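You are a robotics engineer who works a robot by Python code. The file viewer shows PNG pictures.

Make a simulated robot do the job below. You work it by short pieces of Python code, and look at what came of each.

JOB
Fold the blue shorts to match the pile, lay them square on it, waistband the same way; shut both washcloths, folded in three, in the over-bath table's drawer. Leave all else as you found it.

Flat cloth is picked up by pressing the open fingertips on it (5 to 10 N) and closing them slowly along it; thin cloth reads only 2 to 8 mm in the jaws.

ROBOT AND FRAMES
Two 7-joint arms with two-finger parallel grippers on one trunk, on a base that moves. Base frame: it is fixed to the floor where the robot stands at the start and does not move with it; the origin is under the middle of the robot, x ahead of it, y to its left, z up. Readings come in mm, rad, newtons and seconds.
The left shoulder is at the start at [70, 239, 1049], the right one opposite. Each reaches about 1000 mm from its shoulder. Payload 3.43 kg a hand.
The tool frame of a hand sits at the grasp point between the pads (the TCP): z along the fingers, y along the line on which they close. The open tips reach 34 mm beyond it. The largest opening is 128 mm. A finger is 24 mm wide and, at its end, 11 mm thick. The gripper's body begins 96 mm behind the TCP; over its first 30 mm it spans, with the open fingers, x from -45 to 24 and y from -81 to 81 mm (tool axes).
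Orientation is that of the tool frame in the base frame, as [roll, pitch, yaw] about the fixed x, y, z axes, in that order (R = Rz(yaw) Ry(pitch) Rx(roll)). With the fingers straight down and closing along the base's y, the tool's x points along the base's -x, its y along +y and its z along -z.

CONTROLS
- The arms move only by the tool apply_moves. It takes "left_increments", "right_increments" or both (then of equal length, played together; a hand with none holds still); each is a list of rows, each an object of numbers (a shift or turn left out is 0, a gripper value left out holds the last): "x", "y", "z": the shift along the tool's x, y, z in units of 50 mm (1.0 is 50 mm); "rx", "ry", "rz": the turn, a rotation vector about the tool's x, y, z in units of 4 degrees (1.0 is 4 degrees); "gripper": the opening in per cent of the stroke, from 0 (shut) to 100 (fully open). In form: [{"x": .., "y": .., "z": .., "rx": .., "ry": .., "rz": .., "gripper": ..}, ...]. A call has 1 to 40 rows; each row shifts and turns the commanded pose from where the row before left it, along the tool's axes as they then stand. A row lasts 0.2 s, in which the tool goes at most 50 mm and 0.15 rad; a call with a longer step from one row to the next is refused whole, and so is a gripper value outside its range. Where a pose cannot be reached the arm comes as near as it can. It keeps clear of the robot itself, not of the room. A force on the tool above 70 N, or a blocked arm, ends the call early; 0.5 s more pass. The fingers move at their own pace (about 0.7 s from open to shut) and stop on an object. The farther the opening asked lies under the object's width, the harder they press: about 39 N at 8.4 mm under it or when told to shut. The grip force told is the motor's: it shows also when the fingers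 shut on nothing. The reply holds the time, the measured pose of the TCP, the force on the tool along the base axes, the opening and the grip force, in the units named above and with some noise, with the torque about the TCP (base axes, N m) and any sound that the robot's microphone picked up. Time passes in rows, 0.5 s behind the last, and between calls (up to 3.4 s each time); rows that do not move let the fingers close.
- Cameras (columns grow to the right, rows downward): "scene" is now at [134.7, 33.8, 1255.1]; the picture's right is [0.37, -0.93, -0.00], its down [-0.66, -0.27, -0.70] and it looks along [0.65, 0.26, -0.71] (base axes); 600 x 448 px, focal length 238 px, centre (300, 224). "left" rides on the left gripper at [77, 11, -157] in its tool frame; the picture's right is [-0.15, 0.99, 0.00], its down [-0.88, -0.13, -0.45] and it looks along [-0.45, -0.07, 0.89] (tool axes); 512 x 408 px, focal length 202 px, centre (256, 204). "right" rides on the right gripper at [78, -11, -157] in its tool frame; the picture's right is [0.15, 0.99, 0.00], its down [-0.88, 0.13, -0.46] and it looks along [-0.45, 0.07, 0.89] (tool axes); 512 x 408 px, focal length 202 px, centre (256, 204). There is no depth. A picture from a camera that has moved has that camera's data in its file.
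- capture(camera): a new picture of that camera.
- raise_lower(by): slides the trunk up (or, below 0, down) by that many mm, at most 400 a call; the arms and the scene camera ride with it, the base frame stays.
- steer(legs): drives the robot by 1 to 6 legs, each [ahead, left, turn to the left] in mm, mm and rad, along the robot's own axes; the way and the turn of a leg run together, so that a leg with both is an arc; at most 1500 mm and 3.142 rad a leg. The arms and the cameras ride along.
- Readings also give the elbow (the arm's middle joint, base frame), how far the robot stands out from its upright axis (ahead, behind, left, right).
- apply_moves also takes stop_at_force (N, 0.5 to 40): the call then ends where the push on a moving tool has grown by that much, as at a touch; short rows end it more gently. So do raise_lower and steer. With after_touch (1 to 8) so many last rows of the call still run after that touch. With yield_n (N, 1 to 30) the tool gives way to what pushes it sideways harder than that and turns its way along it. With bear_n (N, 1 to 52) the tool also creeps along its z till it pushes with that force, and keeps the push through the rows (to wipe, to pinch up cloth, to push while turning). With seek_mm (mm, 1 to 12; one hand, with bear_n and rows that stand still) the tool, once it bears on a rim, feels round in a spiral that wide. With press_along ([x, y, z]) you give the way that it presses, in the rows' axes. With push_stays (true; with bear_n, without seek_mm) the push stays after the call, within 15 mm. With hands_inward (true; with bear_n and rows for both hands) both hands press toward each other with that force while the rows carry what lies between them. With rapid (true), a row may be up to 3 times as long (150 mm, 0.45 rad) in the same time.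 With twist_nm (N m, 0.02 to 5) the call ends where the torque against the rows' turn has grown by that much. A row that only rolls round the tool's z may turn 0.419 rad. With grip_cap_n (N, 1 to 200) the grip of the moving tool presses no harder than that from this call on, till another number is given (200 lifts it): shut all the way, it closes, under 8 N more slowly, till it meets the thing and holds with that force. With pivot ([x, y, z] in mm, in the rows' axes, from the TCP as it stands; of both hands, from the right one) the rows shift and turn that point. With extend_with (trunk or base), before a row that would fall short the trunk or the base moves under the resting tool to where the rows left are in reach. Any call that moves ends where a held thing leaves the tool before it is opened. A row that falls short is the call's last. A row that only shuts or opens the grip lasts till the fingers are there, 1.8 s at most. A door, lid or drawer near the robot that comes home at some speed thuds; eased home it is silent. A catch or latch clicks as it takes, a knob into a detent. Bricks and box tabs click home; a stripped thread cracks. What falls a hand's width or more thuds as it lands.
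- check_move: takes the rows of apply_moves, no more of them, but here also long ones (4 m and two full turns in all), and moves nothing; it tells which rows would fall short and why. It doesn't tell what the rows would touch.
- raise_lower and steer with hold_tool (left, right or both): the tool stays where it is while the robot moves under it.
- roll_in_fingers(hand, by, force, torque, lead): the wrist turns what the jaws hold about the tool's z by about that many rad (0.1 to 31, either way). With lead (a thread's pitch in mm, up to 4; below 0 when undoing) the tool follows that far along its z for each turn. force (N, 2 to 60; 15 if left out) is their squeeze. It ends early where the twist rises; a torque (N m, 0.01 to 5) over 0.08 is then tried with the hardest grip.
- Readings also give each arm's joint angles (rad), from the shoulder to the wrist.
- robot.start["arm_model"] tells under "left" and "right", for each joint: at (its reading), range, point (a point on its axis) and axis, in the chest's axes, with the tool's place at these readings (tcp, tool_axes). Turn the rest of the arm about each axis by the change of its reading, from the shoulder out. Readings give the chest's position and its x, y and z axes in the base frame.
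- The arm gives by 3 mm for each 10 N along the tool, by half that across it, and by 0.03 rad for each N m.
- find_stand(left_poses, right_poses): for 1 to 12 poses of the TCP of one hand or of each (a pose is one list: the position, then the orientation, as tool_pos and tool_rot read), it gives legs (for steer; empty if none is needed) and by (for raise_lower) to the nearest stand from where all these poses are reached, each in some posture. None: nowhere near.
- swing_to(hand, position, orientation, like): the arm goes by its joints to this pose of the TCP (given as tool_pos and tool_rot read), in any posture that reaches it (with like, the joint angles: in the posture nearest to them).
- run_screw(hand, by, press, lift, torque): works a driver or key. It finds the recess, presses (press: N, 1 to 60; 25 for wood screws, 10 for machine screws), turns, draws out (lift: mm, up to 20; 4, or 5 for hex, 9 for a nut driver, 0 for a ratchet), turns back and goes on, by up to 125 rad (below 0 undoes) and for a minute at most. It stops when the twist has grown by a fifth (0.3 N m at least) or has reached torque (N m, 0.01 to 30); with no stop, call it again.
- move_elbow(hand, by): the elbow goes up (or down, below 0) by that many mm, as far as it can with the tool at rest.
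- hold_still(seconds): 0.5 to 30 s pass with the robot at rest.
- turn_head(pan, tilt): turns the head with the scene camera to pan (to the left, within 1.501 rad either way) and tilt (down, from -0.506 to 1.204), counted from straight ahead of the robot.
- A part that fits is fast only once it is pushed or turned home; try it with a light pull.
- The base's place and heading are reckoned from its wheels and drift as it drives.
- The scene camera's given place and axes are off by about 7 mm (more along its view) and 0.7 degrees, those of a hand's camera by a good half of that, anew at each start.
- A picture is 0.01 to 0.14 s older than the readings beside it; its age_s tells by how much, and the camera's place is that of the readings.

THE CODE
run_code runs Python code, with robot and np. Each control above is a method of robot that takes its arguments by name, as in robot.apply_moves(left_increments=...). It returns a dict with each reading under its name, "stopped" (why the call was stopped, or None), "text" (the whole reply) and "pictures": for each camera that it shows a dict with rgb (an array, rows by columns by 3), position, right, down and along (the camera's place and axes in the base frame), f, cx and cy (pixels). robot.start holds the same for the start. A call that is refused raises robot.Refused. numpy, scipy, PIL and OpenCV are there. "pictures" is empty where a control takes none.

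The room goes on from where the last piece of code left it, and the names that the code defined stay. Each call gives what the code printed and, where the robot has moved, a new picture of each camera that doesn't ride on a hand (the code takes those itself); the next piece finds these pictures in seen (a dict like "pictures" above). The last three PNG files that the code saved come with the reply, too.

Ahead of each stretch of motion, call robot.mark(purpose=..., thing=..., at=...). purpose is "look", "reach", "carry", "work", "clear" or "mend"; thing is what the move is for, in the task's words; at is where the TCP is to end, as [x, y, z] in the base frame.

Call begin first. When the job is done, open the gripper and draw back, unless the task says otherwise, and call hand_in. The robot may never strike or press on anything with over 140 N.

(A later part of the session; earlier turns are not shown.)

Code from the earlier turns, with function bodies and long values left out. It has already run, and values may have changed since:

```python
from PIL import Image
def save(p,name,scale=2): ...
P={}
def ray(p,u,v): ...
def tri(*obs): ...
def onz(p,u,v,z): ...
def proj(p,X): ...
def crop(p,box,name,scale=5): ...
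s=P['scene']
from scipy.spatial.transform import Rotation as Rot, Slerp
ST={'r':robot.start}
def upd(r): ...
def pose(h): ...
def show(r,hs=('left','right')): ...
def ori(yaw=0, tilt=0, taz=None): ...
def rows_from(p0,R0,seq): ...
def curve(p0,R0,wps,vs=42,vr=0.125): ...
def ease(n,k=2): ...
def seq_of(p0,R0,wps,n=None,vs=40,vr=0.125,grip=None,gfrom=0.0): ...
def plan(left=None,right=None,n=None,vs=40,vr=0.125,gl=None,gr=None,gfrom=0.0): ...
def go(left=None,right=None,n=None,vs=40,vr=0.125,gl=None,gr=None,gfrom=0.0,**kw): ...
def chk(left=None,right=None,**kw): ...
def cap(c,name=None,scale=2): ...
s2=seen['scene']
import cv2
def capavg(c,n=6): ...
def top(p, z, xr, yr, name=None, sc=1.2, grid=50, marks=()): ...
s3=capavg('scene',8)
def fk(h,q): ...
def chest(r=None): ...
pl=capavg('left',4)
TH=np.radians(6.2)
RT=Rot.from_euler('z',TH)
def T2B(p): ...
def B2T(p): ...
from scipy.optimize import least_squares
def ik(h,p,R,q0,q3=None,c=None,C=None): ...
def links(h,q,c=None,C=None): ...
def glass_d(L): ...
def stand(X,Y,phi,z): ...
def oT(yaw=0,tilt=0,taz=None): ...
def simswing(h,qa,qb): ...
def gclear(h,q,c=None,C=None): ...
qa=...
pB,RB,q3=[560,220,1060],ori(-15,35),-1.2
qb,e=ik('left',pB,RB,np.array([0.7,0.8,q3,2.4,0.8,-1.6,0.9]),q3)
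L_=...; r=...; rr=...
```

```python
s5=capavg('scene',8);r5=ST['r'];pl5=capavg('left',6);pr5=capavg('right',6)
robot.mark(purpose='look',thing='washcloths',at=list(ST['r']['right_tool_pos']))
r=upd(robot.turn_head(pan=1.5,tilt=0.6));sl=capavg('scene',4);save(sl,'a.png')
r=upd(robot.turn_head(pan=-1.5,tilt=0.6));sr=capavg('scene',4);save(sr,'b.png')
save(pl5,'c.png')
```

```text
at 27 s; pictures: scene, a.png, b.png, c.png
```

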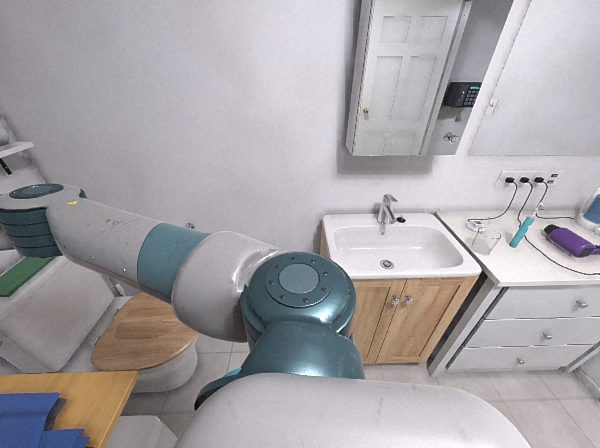

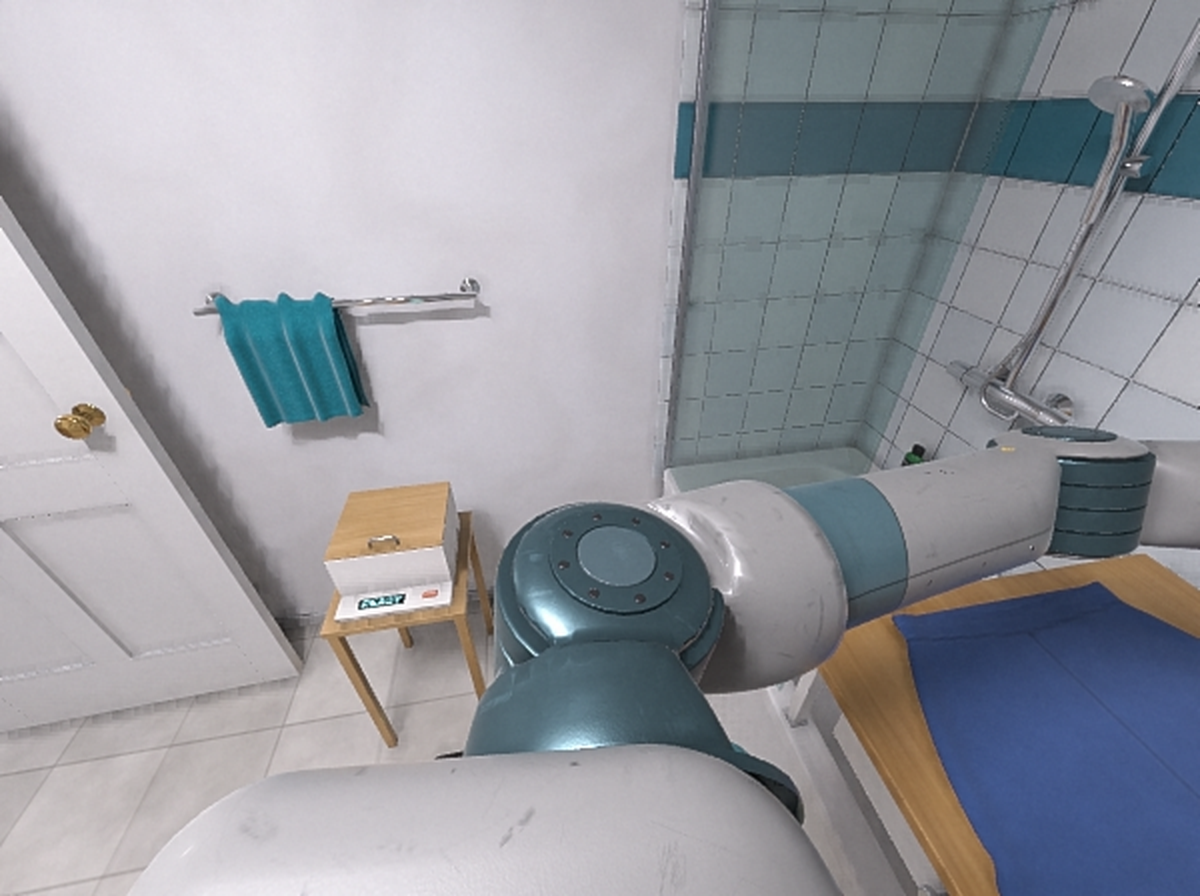

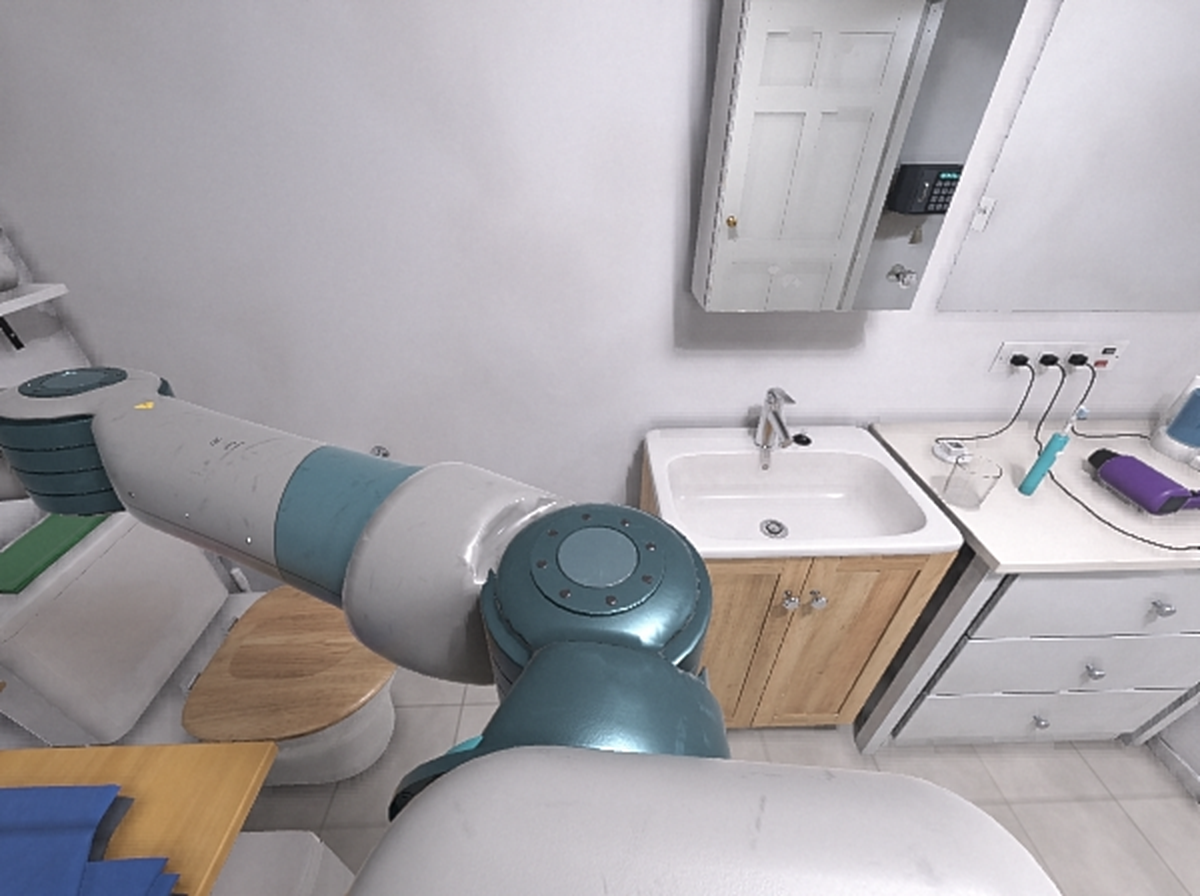

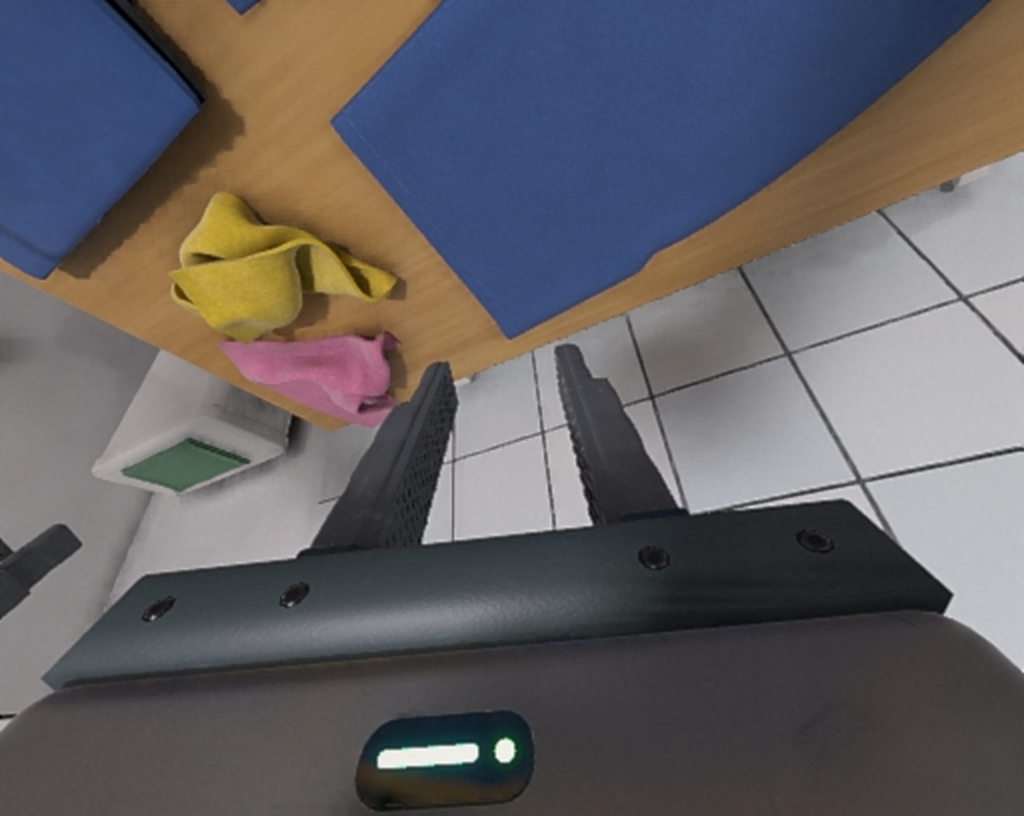

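```python
def zooms(items,name,half=12,sc=12,cols=4):
    W=2*half*sc;rows_=(len(items)+cols-1)//cols;out=np.zeros((rows_*(W+4),cols*(W+4),3),np.uint8)
    for i,(p,u,v) in enumerate(items):
        M=np.array([[1/sc,0,u-half-0.5+0.5/sc],[0,1/sc,v-half-0.5+0.5/sc]])
        im=cv2.warpAffine(p['rgb'],M,(W,W),flags=cv2.INTER_CUBIC|cv2.WARP_INVERSE_MAP)
        cv2.drawMarker(im,(W//2,W//2),(255,0,0),cv2.MARKER_CROSS,9,1)
        cv2.putText(im,'%d: %.1f,%.1f'%(i,u,v),(3,14),0,0.45,(255,255,0),1)
        out[(i//cols)*(W+4):(i//cols)*(W+4)+W,(i%cols)*(W+4):(i%cols)*(W+4)+W]=im
    Image.fromarray(out).save(name)
zooms([(pl5,255,169),(pr5,423,155.5),(s5,307,168),(s,378,120.5),
       (pl5,166,61),(s5,307,208),(s,373.5,157.5),(pl5,121,7.5),
       (s5,307.3,220.5),(s,371.5,170),(pr5,265.5,180.5),(s5,383,165),
       (pl5,165,215),(s5,436,298),(s,570,294),(s2,491,341.5)],'a.png')
print(tri((pl5,255,169),(pr5,423,155.5)),tri((pl5,165,215),(pr5,265.5,180.5)),tri((pl5,22,139),(pr5,250,13)))
crop(s5,(225,50,465,170),'b.png',5)
```

```text
(array([1110.9,   96. ,  865.6]), [1.1, 1.1]) (array([1184.7, -267.7,  861.9]), [1.3, 1.3]) (array([ 818.5, -251.8,  888.9]), [4.9, 4.9])
at 27 s; pictures: a.png, b.png
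```

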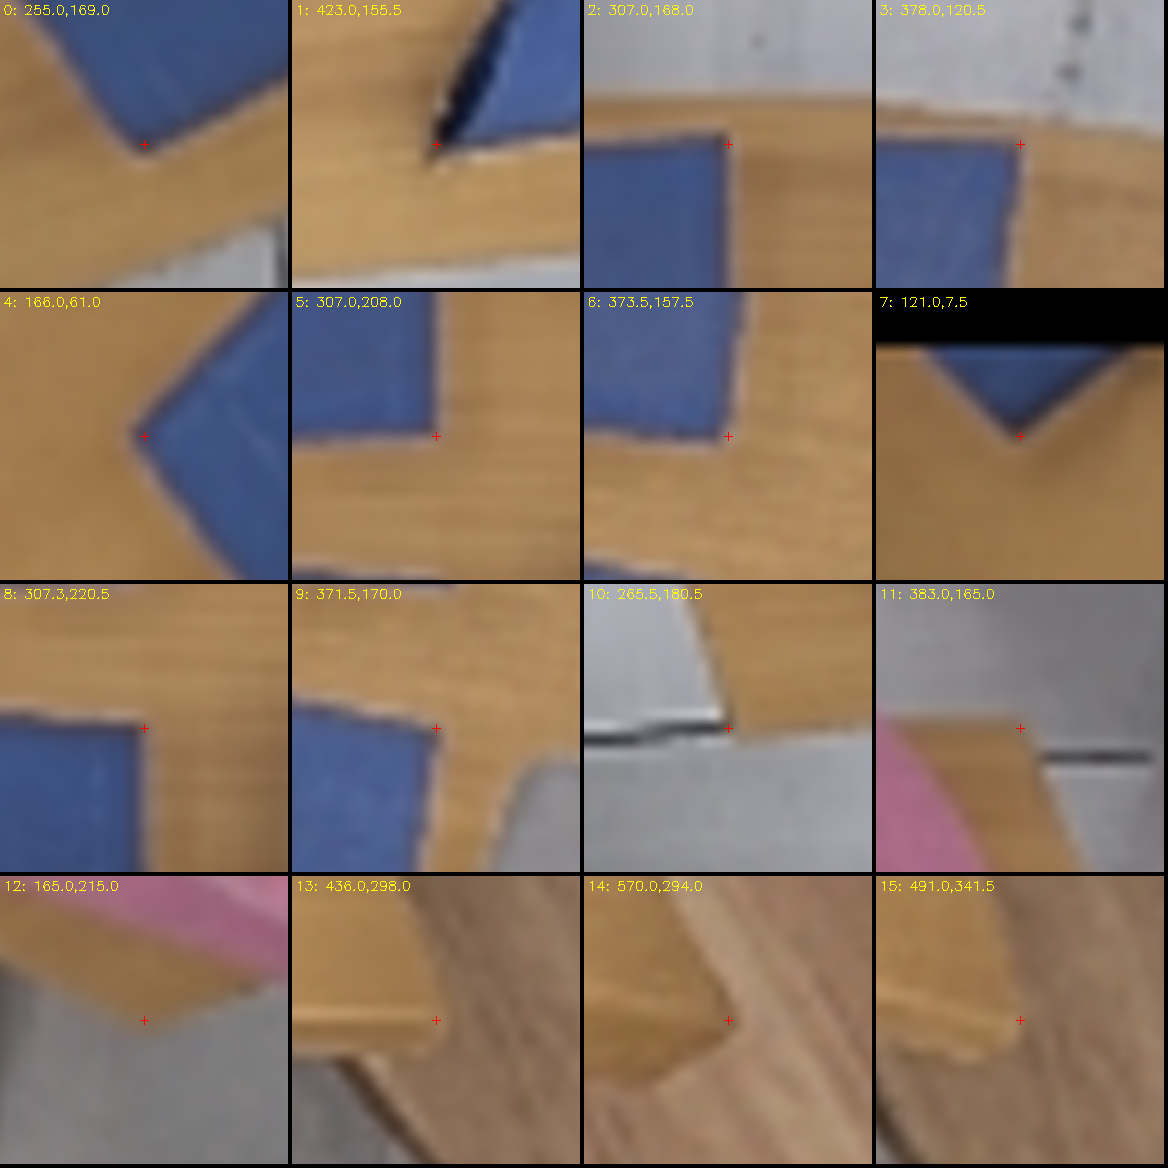

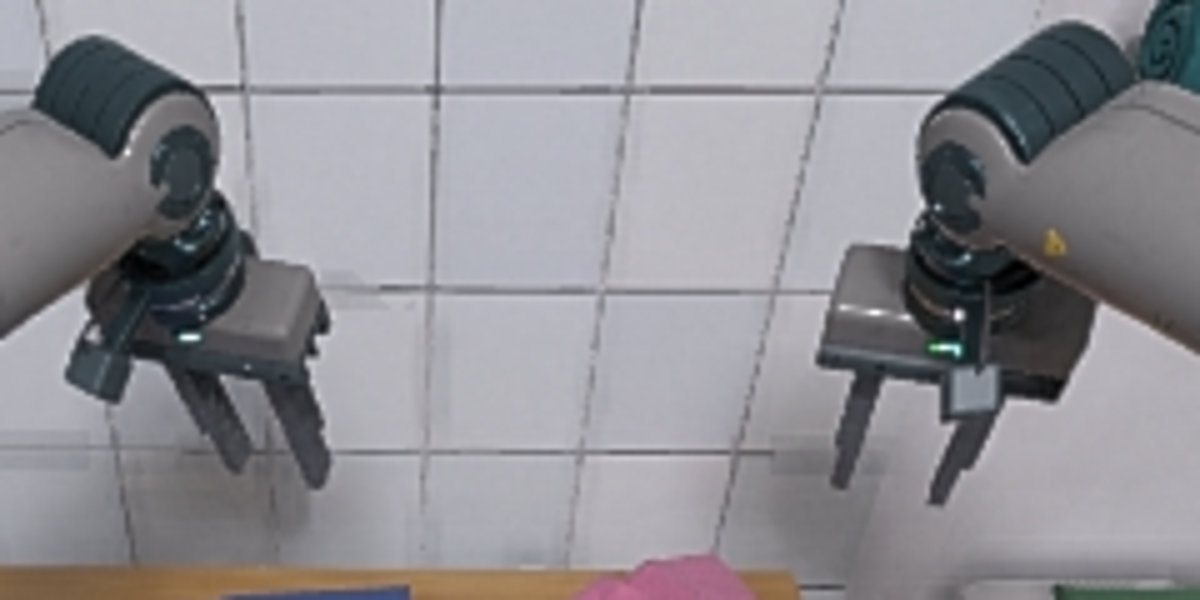

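```python
def corr(p,e):
    B=np.array([p['right'],p['down'],p['along']],float).T
    q=dict(p);Bn=B@Rot.from_rotvec(e[3:6]).as_matrix()
    q['position']=np.array(p['position'],float)+B@e[:3];q['right'],q['down'],q['along']=Bn.T;return q
def toolpt(r,h,v): return np.array(r[h+'_tool_pos'])+Rot.from_euler('xyz',r[h+'_tool_rot']).apply(v)
r0=robot.start
OBS=[ # cam type, picture, point, u, v
('L',pl5,'hem',254.8,170.2),('R',pr5,'hem',422.3,156.8),('S',s5,'hem',307.2,166.9),('S',s,'hem',378.5,120.3),
('L',pl5,'hemi',165,61),('S',s5,'hemi',307.2,208),('S',s,'hemi',373.3,158.3),
('L',pl5,'hemn',120.7,8),('S',s5,'hemn',307.4,220.4),('S',s,'hemn',371.8,170.3),
('R',pr5,'tBR',265.8,181.5),('S',s5,'tBR',383.3,164.2),('L',pl5,'tBR',165,216.5),
('S',s5,'tFR',437,298),('S',s,'tFR',571,294.2),('S',s2,'tFR',491.2,342),
('S',s,'knob',281,249.5),('R',P['right'],'knob',410,191.5),('S',s3,'knob',249,302),
]
TOOL=[('S',s5,toolpt(r5,'left',[8,30.5,34]),272.2,144.6),('S',s5,toolpt(r5,'left',[8,-30.5,34]),288.4,147.8),
('S',s5,toolpt(r5,'right',[8,30.5,34]),393,148),('S',s5,toolpt(r5,'right',[8,-30.5,34]),412.6,151.2),
('S',s,toolpt(r0,'left',[10,-69.5,34]),236.6,250.6),('S',s,toolpt(r0,'right',[10,69.5,34]),353,256),('S',s,toolpt(r0,'right',[10,-69.5,34]),428.4,279.6),
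('L',pl5,toolpt(r5,'left',[10,30.5,34]),283.3,172.2),('L',pl5,toolpt(r5,'left',[10,-30.5,34]),219.5,181.3),
('R',pr5,toolpt(r5,'right',[10,30.5,34]),289.5,181),('R',pr5,toolpt(r5,'right',[10,-30.5,34]),228.5,172.4)]
for t,p,X,u,v in TOOL: print(t,(proj(p,X)-[u,v]).round(1))
def BA(OBS,TOOL,zfix={}):
    names=sorted({o[2] for o in OBS});X0=[]
    for n in names:
        oo=[(o[1],o[3],o[4]) for o in OBS if o[2]==n]
        X0.append(tri(*oo)[0] if len(oo)>1 else onz(*oo[0],860))
    def f(x):
        E={'S':x[:6],'L':x[6:12],'R':x[12:18]};X=dict(zip(names,x[18:].reshape(-1,3)));e=[]
        for t,p,n,u,v in OBS: e+=list((proj(corr(p,E[t]),X[n])-[u,v])/0.6)
        for t,p,Xt,u,v in TOOL: e+=list((proj(corr(p,E[t]),Xt)-[u,v])/(0.8 if t=='S' else 1.5))
        for t,k in(('S',1),('L',.55),('R',.55)): e+=list(E[t][:3]/(np.array([4,4,6])*k))+list(E[t][3:]/(0.008*k))
        for n,(z,sg) in zfix.items(): e.append((X[n][2]-z)/sg)
        if 'hemi' in X: e+=[(X['hem'][2]-X['hemi'][2])/1.5,(X['hem'][2]-X['hemn'][2])/1.5,(X['tBR'][2]-X['tFR'][2])/2,(X['hem'][2]-X['tBR'][2]-5)/3]
        return e
    s_=least_squares(f,np.r_[np.zeros(18),np.ravel(X0)],x_scale=np.r_[[1,1,1,.002,.002,.002]*3,np.ones(3*len(names))])
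    x=s_.x;print('res',np.round(s_.fun[:2*(len(OBS)+len(TOOL))],1))
    for n,X in zip(names,x[18:].reshape(-1,3)): print(n,X.round(1),B2T(X))
    E={'S':x[:6],'L':x[6:12],'R':x[12:18]}
    for t in E: print(t,E[t][:3].round(1),np.degrees(E[t][3:]).round(2))
    return E
E=BA(OBS,TOOL)
```

```text
S [0.3 1.5]
S [0.  1.6]
S [0.1 1.5]
S [-0.3  1.8]
S [-1.3  3.3]
S [0.7 3.5]
S [0.9 3.5]
L [1.3 2.1]
L [4.8 1.5]
R [-2.4  1.3]
R [-2.3  1.5]
res [ 0.8  0.5 -0.2 -0.6  0.2  0.   0.2  0.9 -0.2  0.  -0.1 -0.1 -0.2 -0.3
 -0.2  0.  -0.2 -0.2 -0.1 -0.5 -0.1  0.   0.2 -0.   0.2 -0.3  0.1 -0.6
  0.1  0.2 -0.4  0.2  0.2  1.1  0.3  1.2  0.1  1.2  0.9 -0.7  0.5 -0.6
  0.1 -0.6 -0.6 -0.2 -0.4  0.   0.4  0.2 -0.6 -0.4 -0.8  0.2  1.2 -0.2
 -0.6 -0.5 -0.1 -0.3]
hem [1119.3   97.2  866.1] [1123.2  -24.3  866.1]
hemi [831.1  68.1 865.6] [833.6 -22.1 865.6]
hemn [763.2  60.5 865.3] [765.3 -22.3 865.3]
knob [458.3 216.5 772.9] [479.  165.8 772.9]
tBR [1195.3 -270.   862.2] [1159.1 -397.5  862.2]
tFR [ 502.  -342.6  862.2] [ 462.1 -394.8  862.2]
S [-0.6  3.3 -5.2] [-0.33 -0.01 -0.08]
L [1.8 1.4 1.4] [-0.06  0.26 -0.02]
R [-1.7  1.8 -1.6] [-0.12 -0.07  0.13]
at 27 s; pictures: none, as the robot has not moved
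```

```python
CK={'scene':'S','left':'L','right':'R'}
def toT(p,c):
    q=corr(p,E[CK[c]])
    for k in('position','right','down','along'): q[k]=RT.inv().apply(q[k])
    return q
def capT(c,n=4): return toT(capavg(c,n),c)
t5=toT(s5,'scene')
top(t5,866,(420,1200),(-440,540),'a.png',sc=1.3)
top(t5,890,(460,860),(-400,0),'b.png',sc=2.5)
print(tri((toT(pl5,'left'),101.5,51),(t5,322.3,212.8)),tri((toT(pl5,'left'),22,139),(t5,392.5,213.2),(toT(pr5,'right'),250,13)))
```

```text
(array([779.9, -76. , 889. ]), [2.4, 2.4]) (array([ 789.7, -342.2,  884.6]), [2.6, 0.9, 3.3])
at 27 s; pictures: a.png, b.png
```

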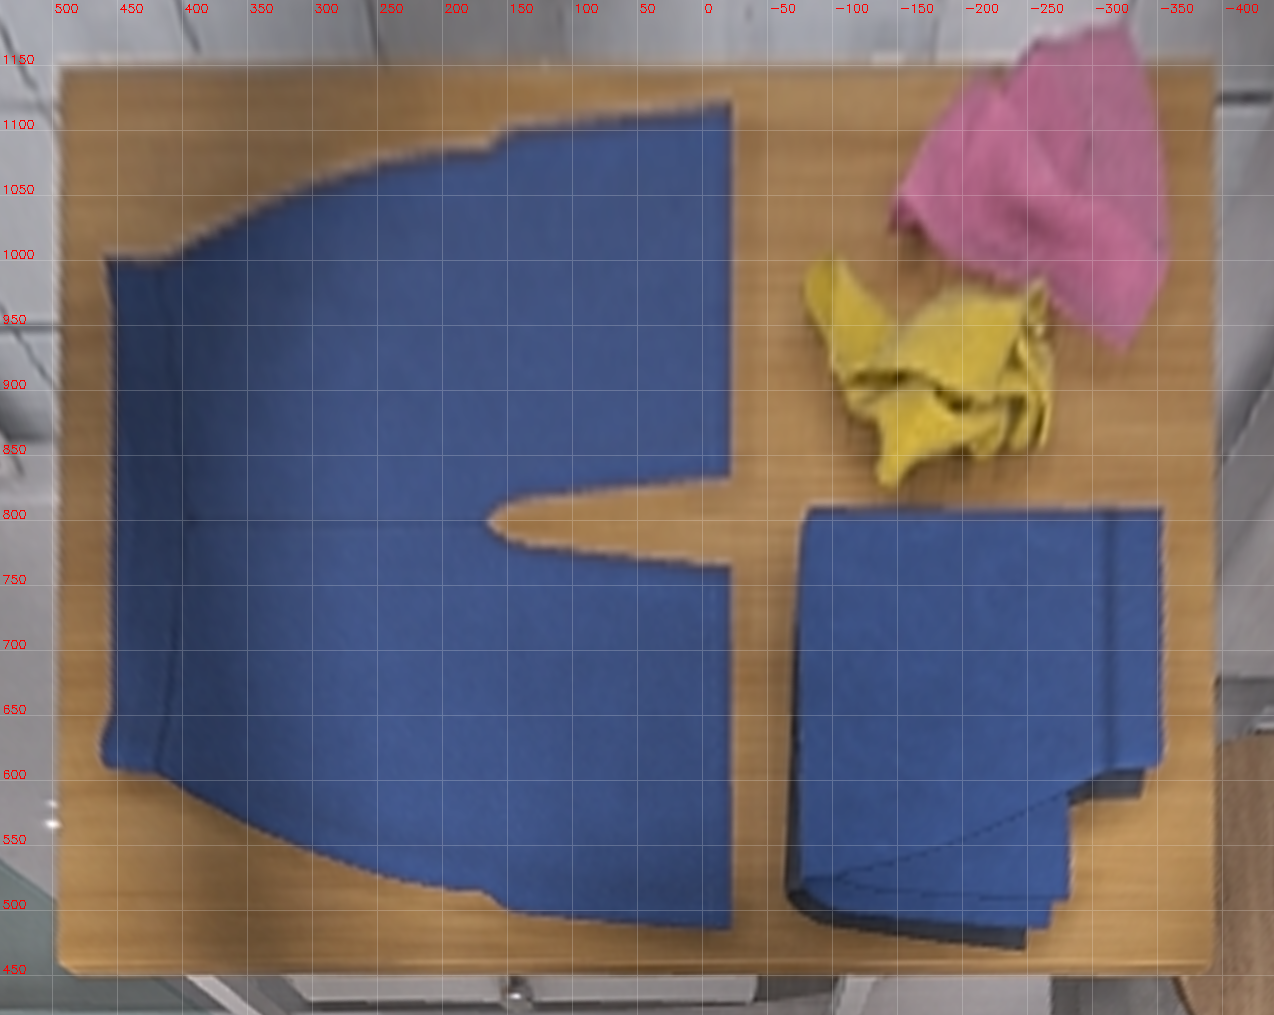

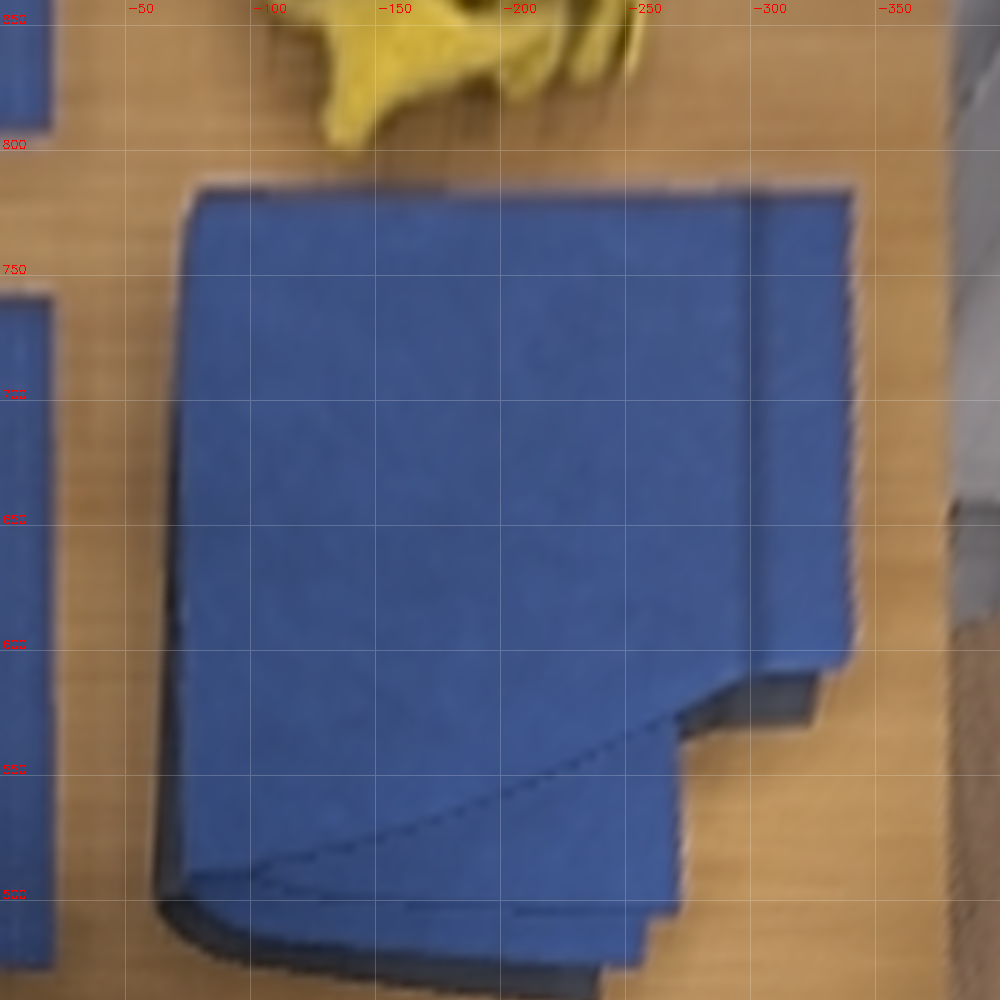

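```python
pr3=None
tl=toT(pl,'left');t3=toT(s3,'scene');t1=toT(s,'scene');tr0=toT(P['right'],'right')
print('tub top',tri((tr0,136,163),(t3,398,322.5),(tl,27.5,231),(t1,472.5,330)))
print('tub floor',tri((tr0,188,135),(t3,371,357.5),(tl,122.5,176),(t1,413,372)))
print('glass',tri((tl,356.5,159.5),(tr0,480,181),(t1,195,255.5)))
print('rim edge',[onz(t3,u,v,560) for u,v in((100,321),(200,322),(300,322.5),(390,323))],[onz(tr0,u,v,560) for u,v in((150,159),(450,171))])
def simpath(h,q,seq,c,C):
    out=[]
    for p,R in seq:
        pc=C.T@(np.array(p)-c);Rc=C.T@R.as_matrix()
        for it in range(60):
            pp,RR,pts,ax=fk(h,q);e=np.r_[pc-pp,200*Rot.from_matrix(Rc@RR.T).as_rotvec()]
            if np.linalg.norm(e)<0.3: break
            J=np.r_[np.cross(ax,pp-pts).T,200*ax.T];e=e*min(1,15/np.linalg.norm(e))
            q=q+J.T@np.linalg.solve(J@J.T+25*np.eye(6),e)
        out.append((q.copy(),np.linalg.norm(e)))
    return out
cz=1200;c1,C1=stand(170,10,15,cz);c2,C2=stand(0,10,15,cz)
for q3 in(-0.7,-0.45):
    q,e=ik('left',T2B([975,415,1000]),oT(0,28),np.array([1.2,0.2,q3,0.8,0.5,-1.5,0]),q3,c1,C1)
    for (q,e),nm in zip(simpath('left',q,[(T2B(p),R) for p,R in(([975,415,1000],oT(0,28)),([985,421,900],oT(0,26)),([985,396,900],oT(0,26)),([950,396,1010],oT(0,30)))],c1,C1),'pre grasp shut lift'.split()):
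        L=links('left',q,c1,C1);print(q3,nm,q.round(2),round(e,1),B2T(L[1]).round(),glass_d(L))
    for (q,e) in simpath('left',q,[(T2B(p),R) for p,R in(([780,396,1010],oT(0,30)),([700,396,1000],oT(0,38)),([630,396,905],oT(0,45)))],c2,C2):
        L=links('left',q,c2,C2);print('   ',q.round(2),round(e,1),B2T(L[1]).round(),glass_d(L))
q=np.array(ST['r']['right_joint angles'])
for (q,e) in simpath('right',q,[(T2B(p),R) for p,R in(([1085,15,1000],oT(0,28)),([1100,15,900],oT(0,26)),([1000,40,1090],oT(0,30)))],c1,C1): print(q.round(2),round(e,1))
for (q,e) in simpath('right',q,[(T2B(p),R) for p,R in(([830,40,1090],oT(0,30)),([650,40,1060],oT(0,38)),([510,40,905],oT(0,45)))],c2,C2): print(q.round(2),round(e,1),B2T(links('right',q,c2,C2)[1]))
```

```text
tub top (array([ 512.9, -392.1,  543.9]), [2.2, 0.1, 6.1, 5.2])
tub floor (array([ 508. , -387. ,   74.9]), [8.1, 3.4, 4.2, 3.6])
glass (array([532.2, 534.3, 545.9]), [1.9, 1.6, 1.6])
rim edge [array([493.8, 793.2, 560. ]), array([496.1, 395.9, 560. ]), array([500.4,   0.9, 560. ]), array([ 504. , -353.6,  560. ])] [array([ 498.3, -343.6,  560. ]), array([504.4, 426.6, 560. ])]
-0.7 pre [ 1.26  0.24 -0.7   0.96  0.74 -1.49  0.15] 0.0 [ 546.  442. 1097.] 82
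-0.7 grasp [ 1.19  0.2  -0.72  0.78  0.72 -1.32  0.07] 0.2 [ 546.  422. 1067.] 102
-0.7 shut [ 1.18  0.18 -0.73  0.83  0.7  -1.34  0.12] 0.1 [ 548.  414. 1062.] 110
-0.7 lift [ 1.2   0.29 -0.69  1.18  0.73 -1.56  0.25] 0.1 [ 531.  458. 1074.] 64
    [ 1.2   0.29 -0.69  1.18  0.73 -1.56  0.25] 0.1 [ 361.  458. 1074.] 96
    [ 0.99  0.45 -0.64  1.66  0.7  -1.58  0.41] 0.1 [ 291.  511. 1009.] 104
    [ 0.68  0.58 -0.62  1.92  0.55 -1.37  0.49] 0.0 [189. 535. 931.] 126
-0.45 pre [ 1.2   0.15 -0.45  0.96  0.52 -1.57  0.04] 0.0 [ 553.  412. 1076.] 113
-0.45 grasp [ 1.14  0.12 -0.47  0.78  0.5  -1.39 -0.02] 0.2 [ 550.  398. 1051.] 126
-0.45 shut [ 1.12  0.1  -0.48  0.83  0.49 -1.41  0.02] 0.1 [ 550.  388. 1044.] 136
-0.45 lift [ 1.13  0.18 -0.44  1.18  0.52 -1.65  0.12] 0.1 [ 539.  419. 1046.] 104
    [ 1.13  0.18 -0.44  1.18  0.52 -1.65  0.12] 0.1 [ 369.  419. 1046.] 115
    [ 0.89  0.29 -0.39  1.66  0.52 -1.71  0.22] 0.1 [304. 454. 966.] 116
    [ 0.56  0.38 -0.35  1.92  0.44 -1.5   0.25] 0.0 [195. 464. 877.] 126
[ 1.54  0.36 -1.46  0.94 -2.02  1.31 -2.26] 0.0
[ 1.42  0.28 -1.48  0.73 -2.03  1.16 -2.35] 0.2
[ 1.65  0.45 -1.45  1.35 -2.02  1.53 -2.  ] 0.0
[ 1.65  0.45 -1.45  1.35 -2.02  1.53 -2.  ] 0.0 [ 552.1 -252.2 1235.8]
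[ 1.61  0.55 -1.49  2.07 -2.15  1.77 -1.44] 0.0 [ 546.4 -294.5 1218.1]
[ 1.33  0.39 -1.78  2.39 -2.58  2.03 -0.99] 0.0 [ 542.4 -232.2 1095.9]
at 27 s; pictures: none, as the robot has not moved
```

```python
def leg_to(X,Y,phi,r=None):
    x,y,h=(r or ST['r'])['robot x, y, heading'];t=T2B([X,Y,0]);th=TH+np.radians(phi)-h
    d=Rot.from_euler('z',-h-th/2).apply([t[0]-x,t[1]-y,0]);k=1 if abs(th)<1e-6 else (th/2)/np.sin(th/2)
    return [float(d[0]*k),float(d[1]*k),float(th)]
def showT(r=None,hs=('left','right')):
    r=r or ST['r'];print('t',r.get('time'),'stopped',r.get('stopped'))
    for h in hs:
        R=RT.inv()*Rot.from_euler('xyz',r[h+'_tool_rot'])
        print(h,B2T(r[h+'_tool_pos']),'z',R.apply([0,0,1]).round(2),'y',R.apply([0,1,0]).round(2),'F',B2T(r[h+'_wrist_force']),'w',r[h+'_width'],'g',r[h+'_grasp_force'],'elb',B2T(r[h+'_elbow']).round(),'q',np.round(r[h+'_joint angles'],2))
    x,y,h=r['robot x, y, heading'];print('base',B2T([x,y,0])[:2],round(np.degrees(h-TH),1),'chest z',r['chest position'][2],'head',r['head pan, tilt'],'glass',glass_d(links('left',r['left_joint angles'],*chest(r))))
robot.mark(purpose='reach',thing='blue shorts, far corners',at=list(T2B([1087,13,1035])))
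r=upd(robot.turn_head(pan=-0.1,tilt=0.72))
r=upd(robot.move_elbow(hand='left',by=-85));showT()
if -0.65<r['left_joint angles'][2]<0.1:
    r=upd(robot.raise_lower(by=-100))
    r=upd(robot.steer(legs=[leg_to(168,10,15)]));showT()
    a=capT('left');b=capT('right');save(a,'a.png');save(b,'b.png')
```

```text
t 30.8 stopped None
left [ 893.7   77.9 1126.6] z [ 0.47 -0.18 -0.86] y [0.36 0.93 0.  ] F [ 1.4  0.5 -0.4] w 49.9 g 0.0 elb [ 507.  250. 1175.] q [ 1.21  0.19 -0.5   1.09  0.57 -1.61  0.12]
right [ 858.2 -330.4 1136.4] z [ 0.47 -0.18 -0.87] y [0.36 0.93 0.  ] F [-0.2  0.9  0.1] w 49.9 g 0.0 elb [ 434. -425. 1310.] q [ 1.59  0.4  -1.46  1.03 -2.03  1.35 -2.23]
base [ 2.6 -1.1] -6.3 chest z 1298.4 head [-0.099, 0.723] glass 274
t 35.2 stopped None
left [ 967.1  408.4 1027.2] z [ 0.5   0.   -0.86] y [-0.  1.  0.] F [ 0.7  0.9 -0.3] w 49.9 g 0.0 elb [ 544.  428. 1076.] q [ 1.21  0.18 -0.5   1.09  0.56 -1.61  0.12]
right [1082.7   15.  1037.4] z [ 0.5   0.   -0.87] y [-0.  1.  0.] F [-0.6  0.7  0.5] w 49.9 g 0.0 elb [ 723. -227. 1211.] q [ 1.59  0.4  -1.46  1.03 -2.03  1.34 -2.23]
base [163.   11.4] 15.1 chest z 1199.3 head [-0.099, 0.723] glass 98
at 35 s; pictures: scene, a.png, b.png
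```

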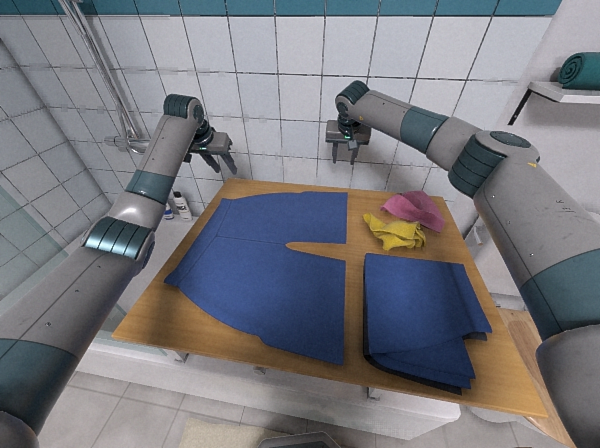

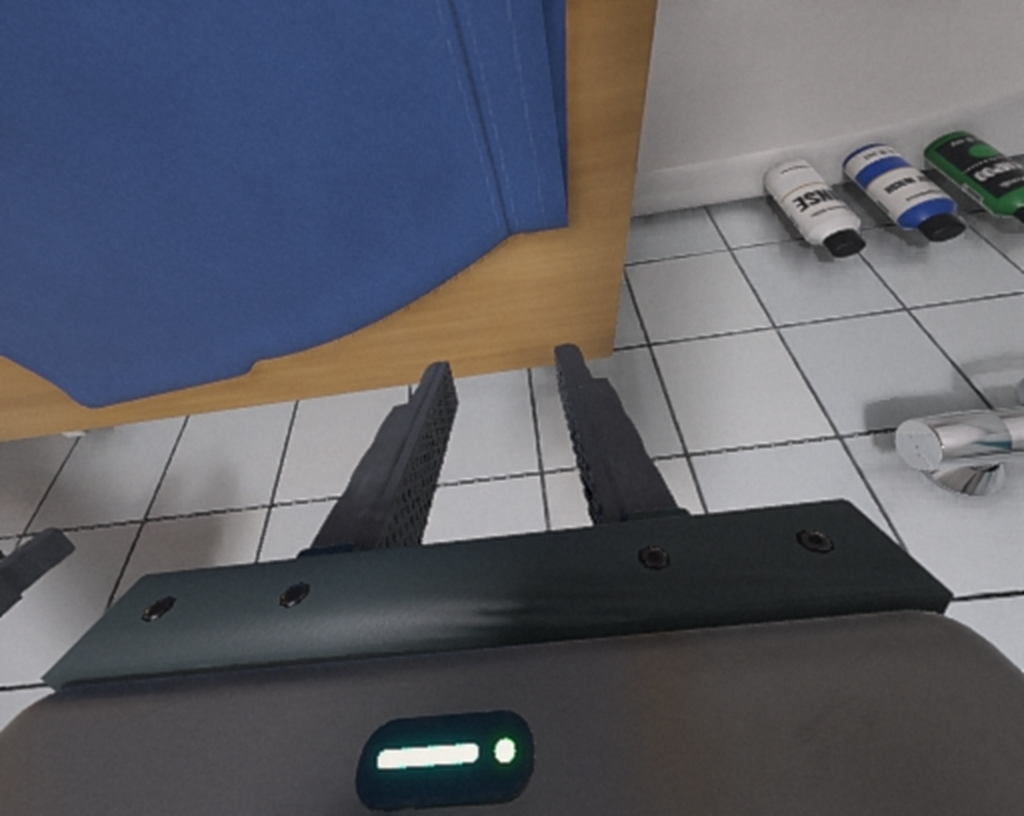

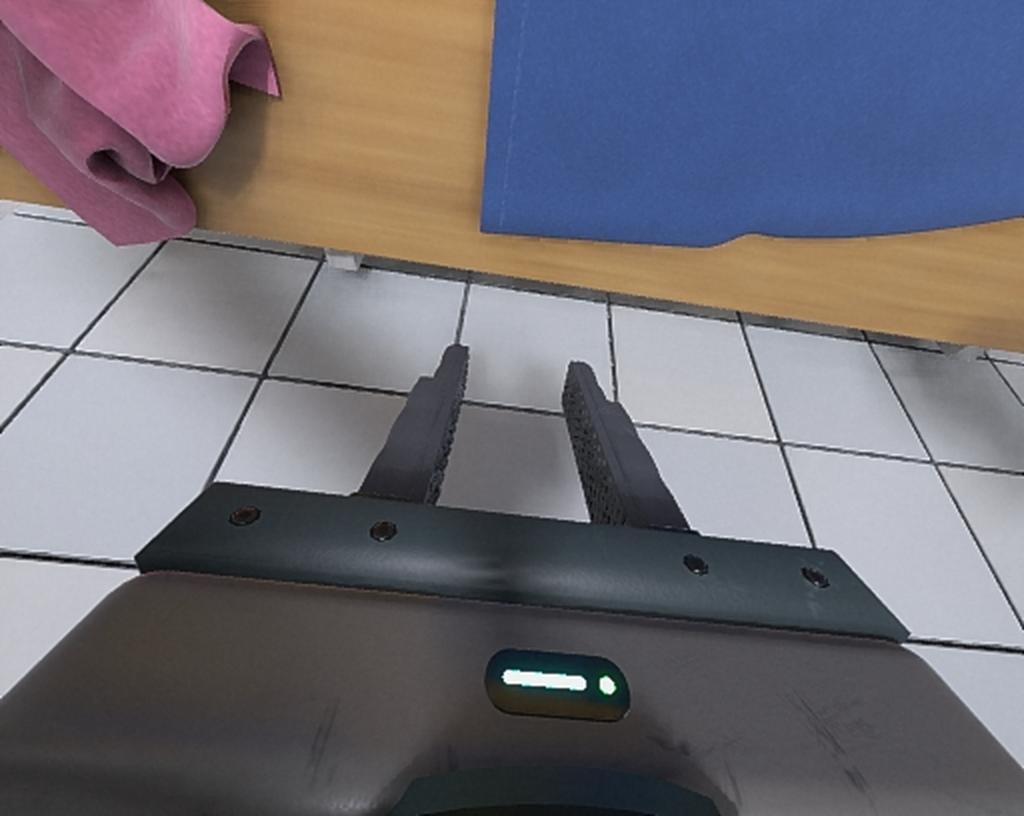

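```python
t6=capT('scene',6);a6,b6=a,b
print('waist',onz(a,284,113.5,866),onz(a,255,117.5,866),'hem from L',onz(a,45,204,866),'hem',onz(b,240.5,116,866),tri((a,45,204),(b,240.5,116)))
top(a,866,(880,1100),(300,520),'a.png',sc=3.5,grid=20);top(b,866,(980,1180),(-120,120),'b.png',sc=3.5,grid=20)
top(t6,866,(420,1200),(-440,540),'c.png',sc=1.3)
```

```text
waist [999. 461. 866.] [998.1 419.7 866. ] hem from L [1118.4  -30.2  866. ] hem [1122.1  -16.7  866. ] (array([1112.4,  -16.6,  875. ]), [3.0, 3.0])
at 35 s; pictures: a.png, b.png, c.png
```

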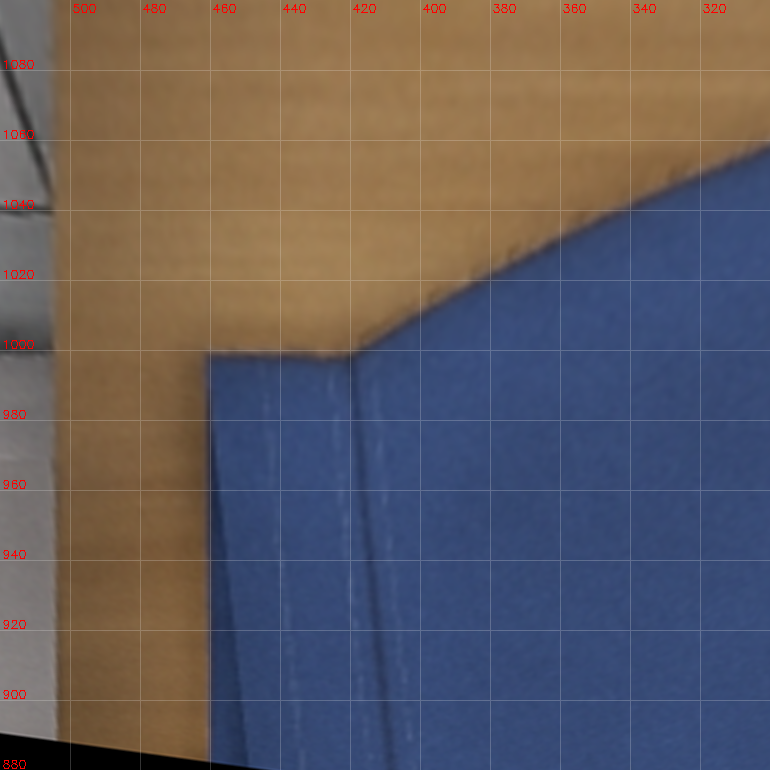

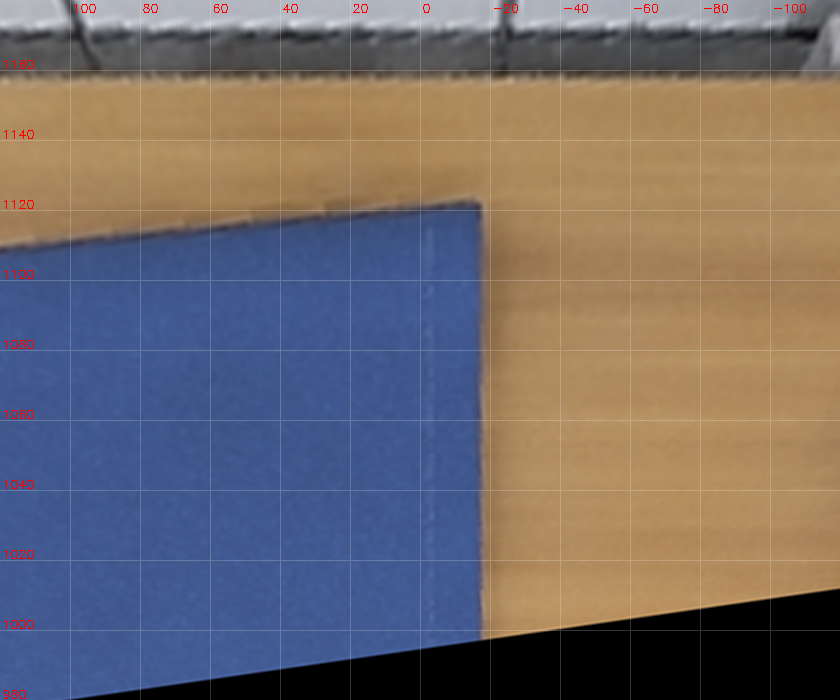

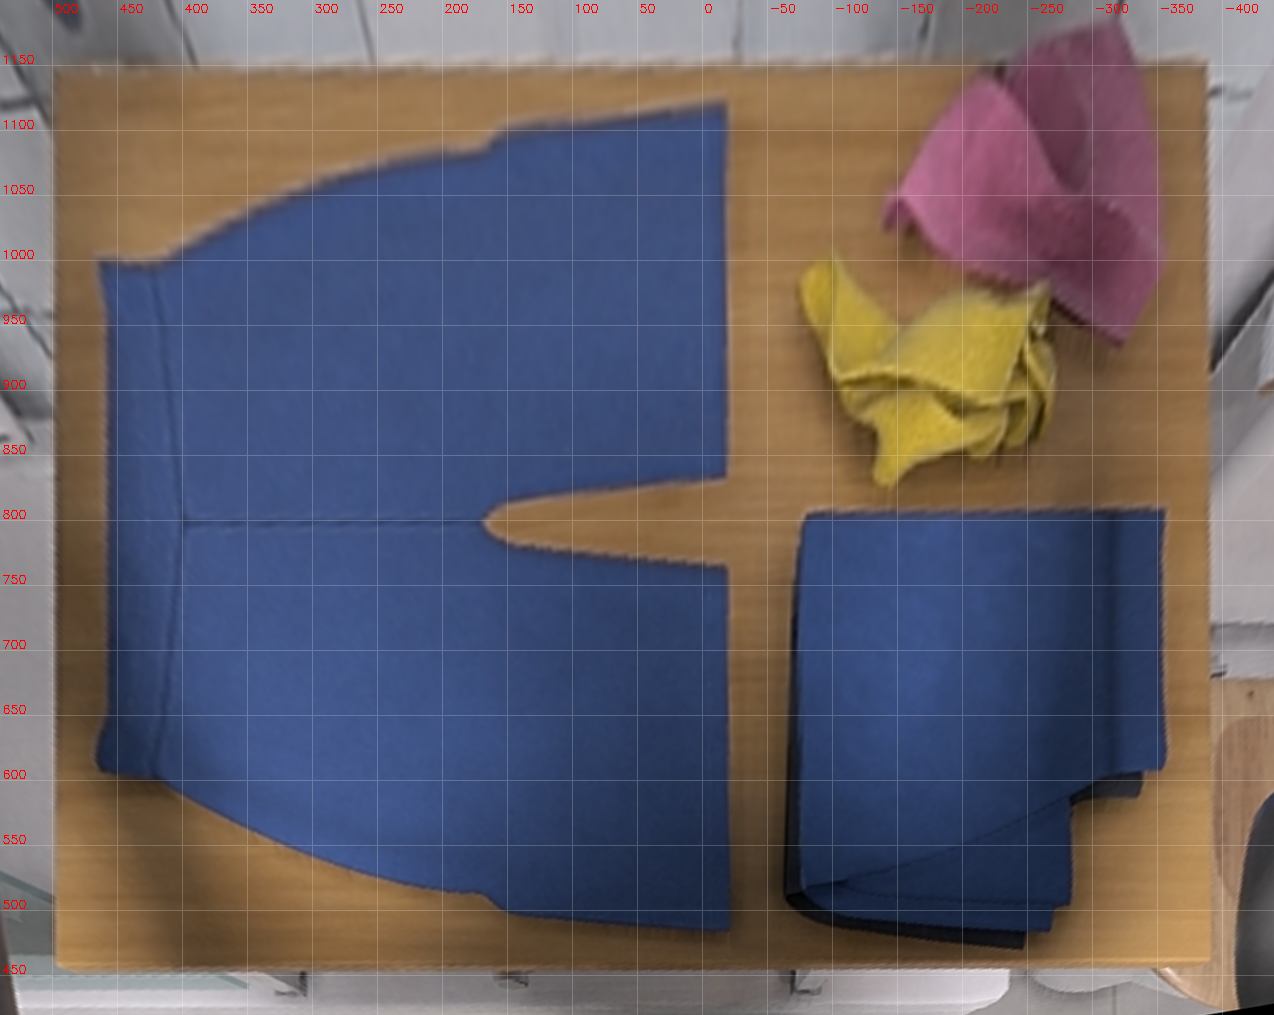

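```python
def W(p,R=None): return (T2B(p),R)
def tcp_for(contact,t):
    t=np.radians(t);return np.array(contact,float)+[-(34*np.sin(t)-12*np.cos(t)),0,34*np.cos(t)+12*np.sin(t)]
def down_in_tool(h): return [float(x) for x in pose(h)[1].inv().apply([0,0,-1])]
robot.mark(purpose='reach',thing='blue shorts, far corners',at=list(T2B(tcp_for([1103,21,866],26))))
L_=[W(tcp_for([986,423,876],26),oT(0,26))];R_=[W(tcp_for([1103,21,876],26),oT(0,26))]
rr=chk(left=L_,right=R_)
if 'every row' in rr['text']:
    r=go(left=L_,right=R_,vs=30);showT()
    r=upd(robot.apply_moves(left_increments=[{}]*7,right_increments=[{}]*7,bear_n=7,press_along=down_in_tool('right'),push_stays=True));showT();print(r['text'])
    a=capT('left');b=capT('right');save(a,'a.png');save(b,'b.png')
```

```text
every row is in reach
t 37.9 stopped None
left [981.5 423.9 912. ] z [ 0.44 -0.   -0.9 ] y [-0.  1. -0.] F [0.8 0.3 0.4] w 49.9 g 0.0 elb [ 542.  412. 1051.] q [ 1.15  0.15 -0.51  0.85  0.55 -1.42  0.02]
right [1098.8   22.2  912.3] z [ 0.44  0.   -0.9 ] y [-0.  1. -0.] F [-0.7  0.1  0.3] w 49.9 g 0.0 elb [ 720. -185. 1150.] q [ 1.44  0.3  -1.49  0.78 -2.02  1.19 -2.32]
base [163.   11.4] 15.1 chest z 1199.3 head [-0.099, 0.723] glass 113
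t 39.8 stopped None
left [981.8 423.8 898.2] z [ 0.44  0.   -0.9 ] y [-0.  1.  0.] F [1.3 0.8 7.4] w 49.9 g 0.0 elb [ 541.  409. 1047.] q [ 1.14  0.14 -0.52  0.83  0.54 -1.39  0.01]
right [1098.7   22.2  897.9] z [ 0.45  0.   -0.89] y [-0.  1. -0.] F [0.3 1.1 5.7] w 49.9 g 0.2 elb [ 719. -181. 1142.] q [ 1.43  0.29 -1.49  0.76 -2.03  1.16 -2.33]
base [163.   11.4] 15.1 chest z 1199.6 head [-0.099, 0.723] glass 116
time: 39.8
left_tool_pos: [930.3, 527.4, 898.2]
left_tool_rot: [3.14, 0.459, -3.032]
left_wrist_force: [1.2, 0.9, 7.4]
left_mean force: [1.18, 1.04, 1.9]
left_still pressing with: 7
left_moment: [0.06, -0.01, -0.02]
left_width: 49.9
left_grasp_force: 0.0
left_joint angles: [1.138, 0.145, -0.515, 0.826, 0.539, -1.389, 0.01]
left_elbow: [494.0, 465.1, 1047.0]
right_tool_pos: [1089.9, 140.7, 897.9]
right_tool_rot: [-3.14, 0.463, -3.028]
right_wrist_force: [0.2, 1.1, 5.7]
right_mean force: [-0.47, 0.41, 1.39]
right_still pressing with: 7
right_moment: [-0.15, 0.0, -0.01]
right_width: 49.9
right_grasp_force: 0.2
right_joint angles: [1.426, 0.288, -1.492, 0.763, -2.03, 1.159, -2.327]
right_elbow: [734.0, -102.0, 1142.0]
left joints allow a turn about the tool's z of: [3.142, -3.316]
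right joints allow a turn about the tool's z of: [5.585, -0.698]
trunk travel left (down, up): [-680.0, 260.0]
robot x, y, heading: [160.8, 28.9, 0.371]
stands out: [940.0, 300.0, 360.0, 400.0]
chest position: [166.2, 29.7, 1199.6]
chest axes: [[0.9312, 0.3644, -0.0042], [-0.3644, 0.9313, 0.0002], [0.004, 0.0013, 1.0]]
head pan, tilt: [-0.099, 0.723]
at 40 s; pictures: scene, a.png, b.png
```

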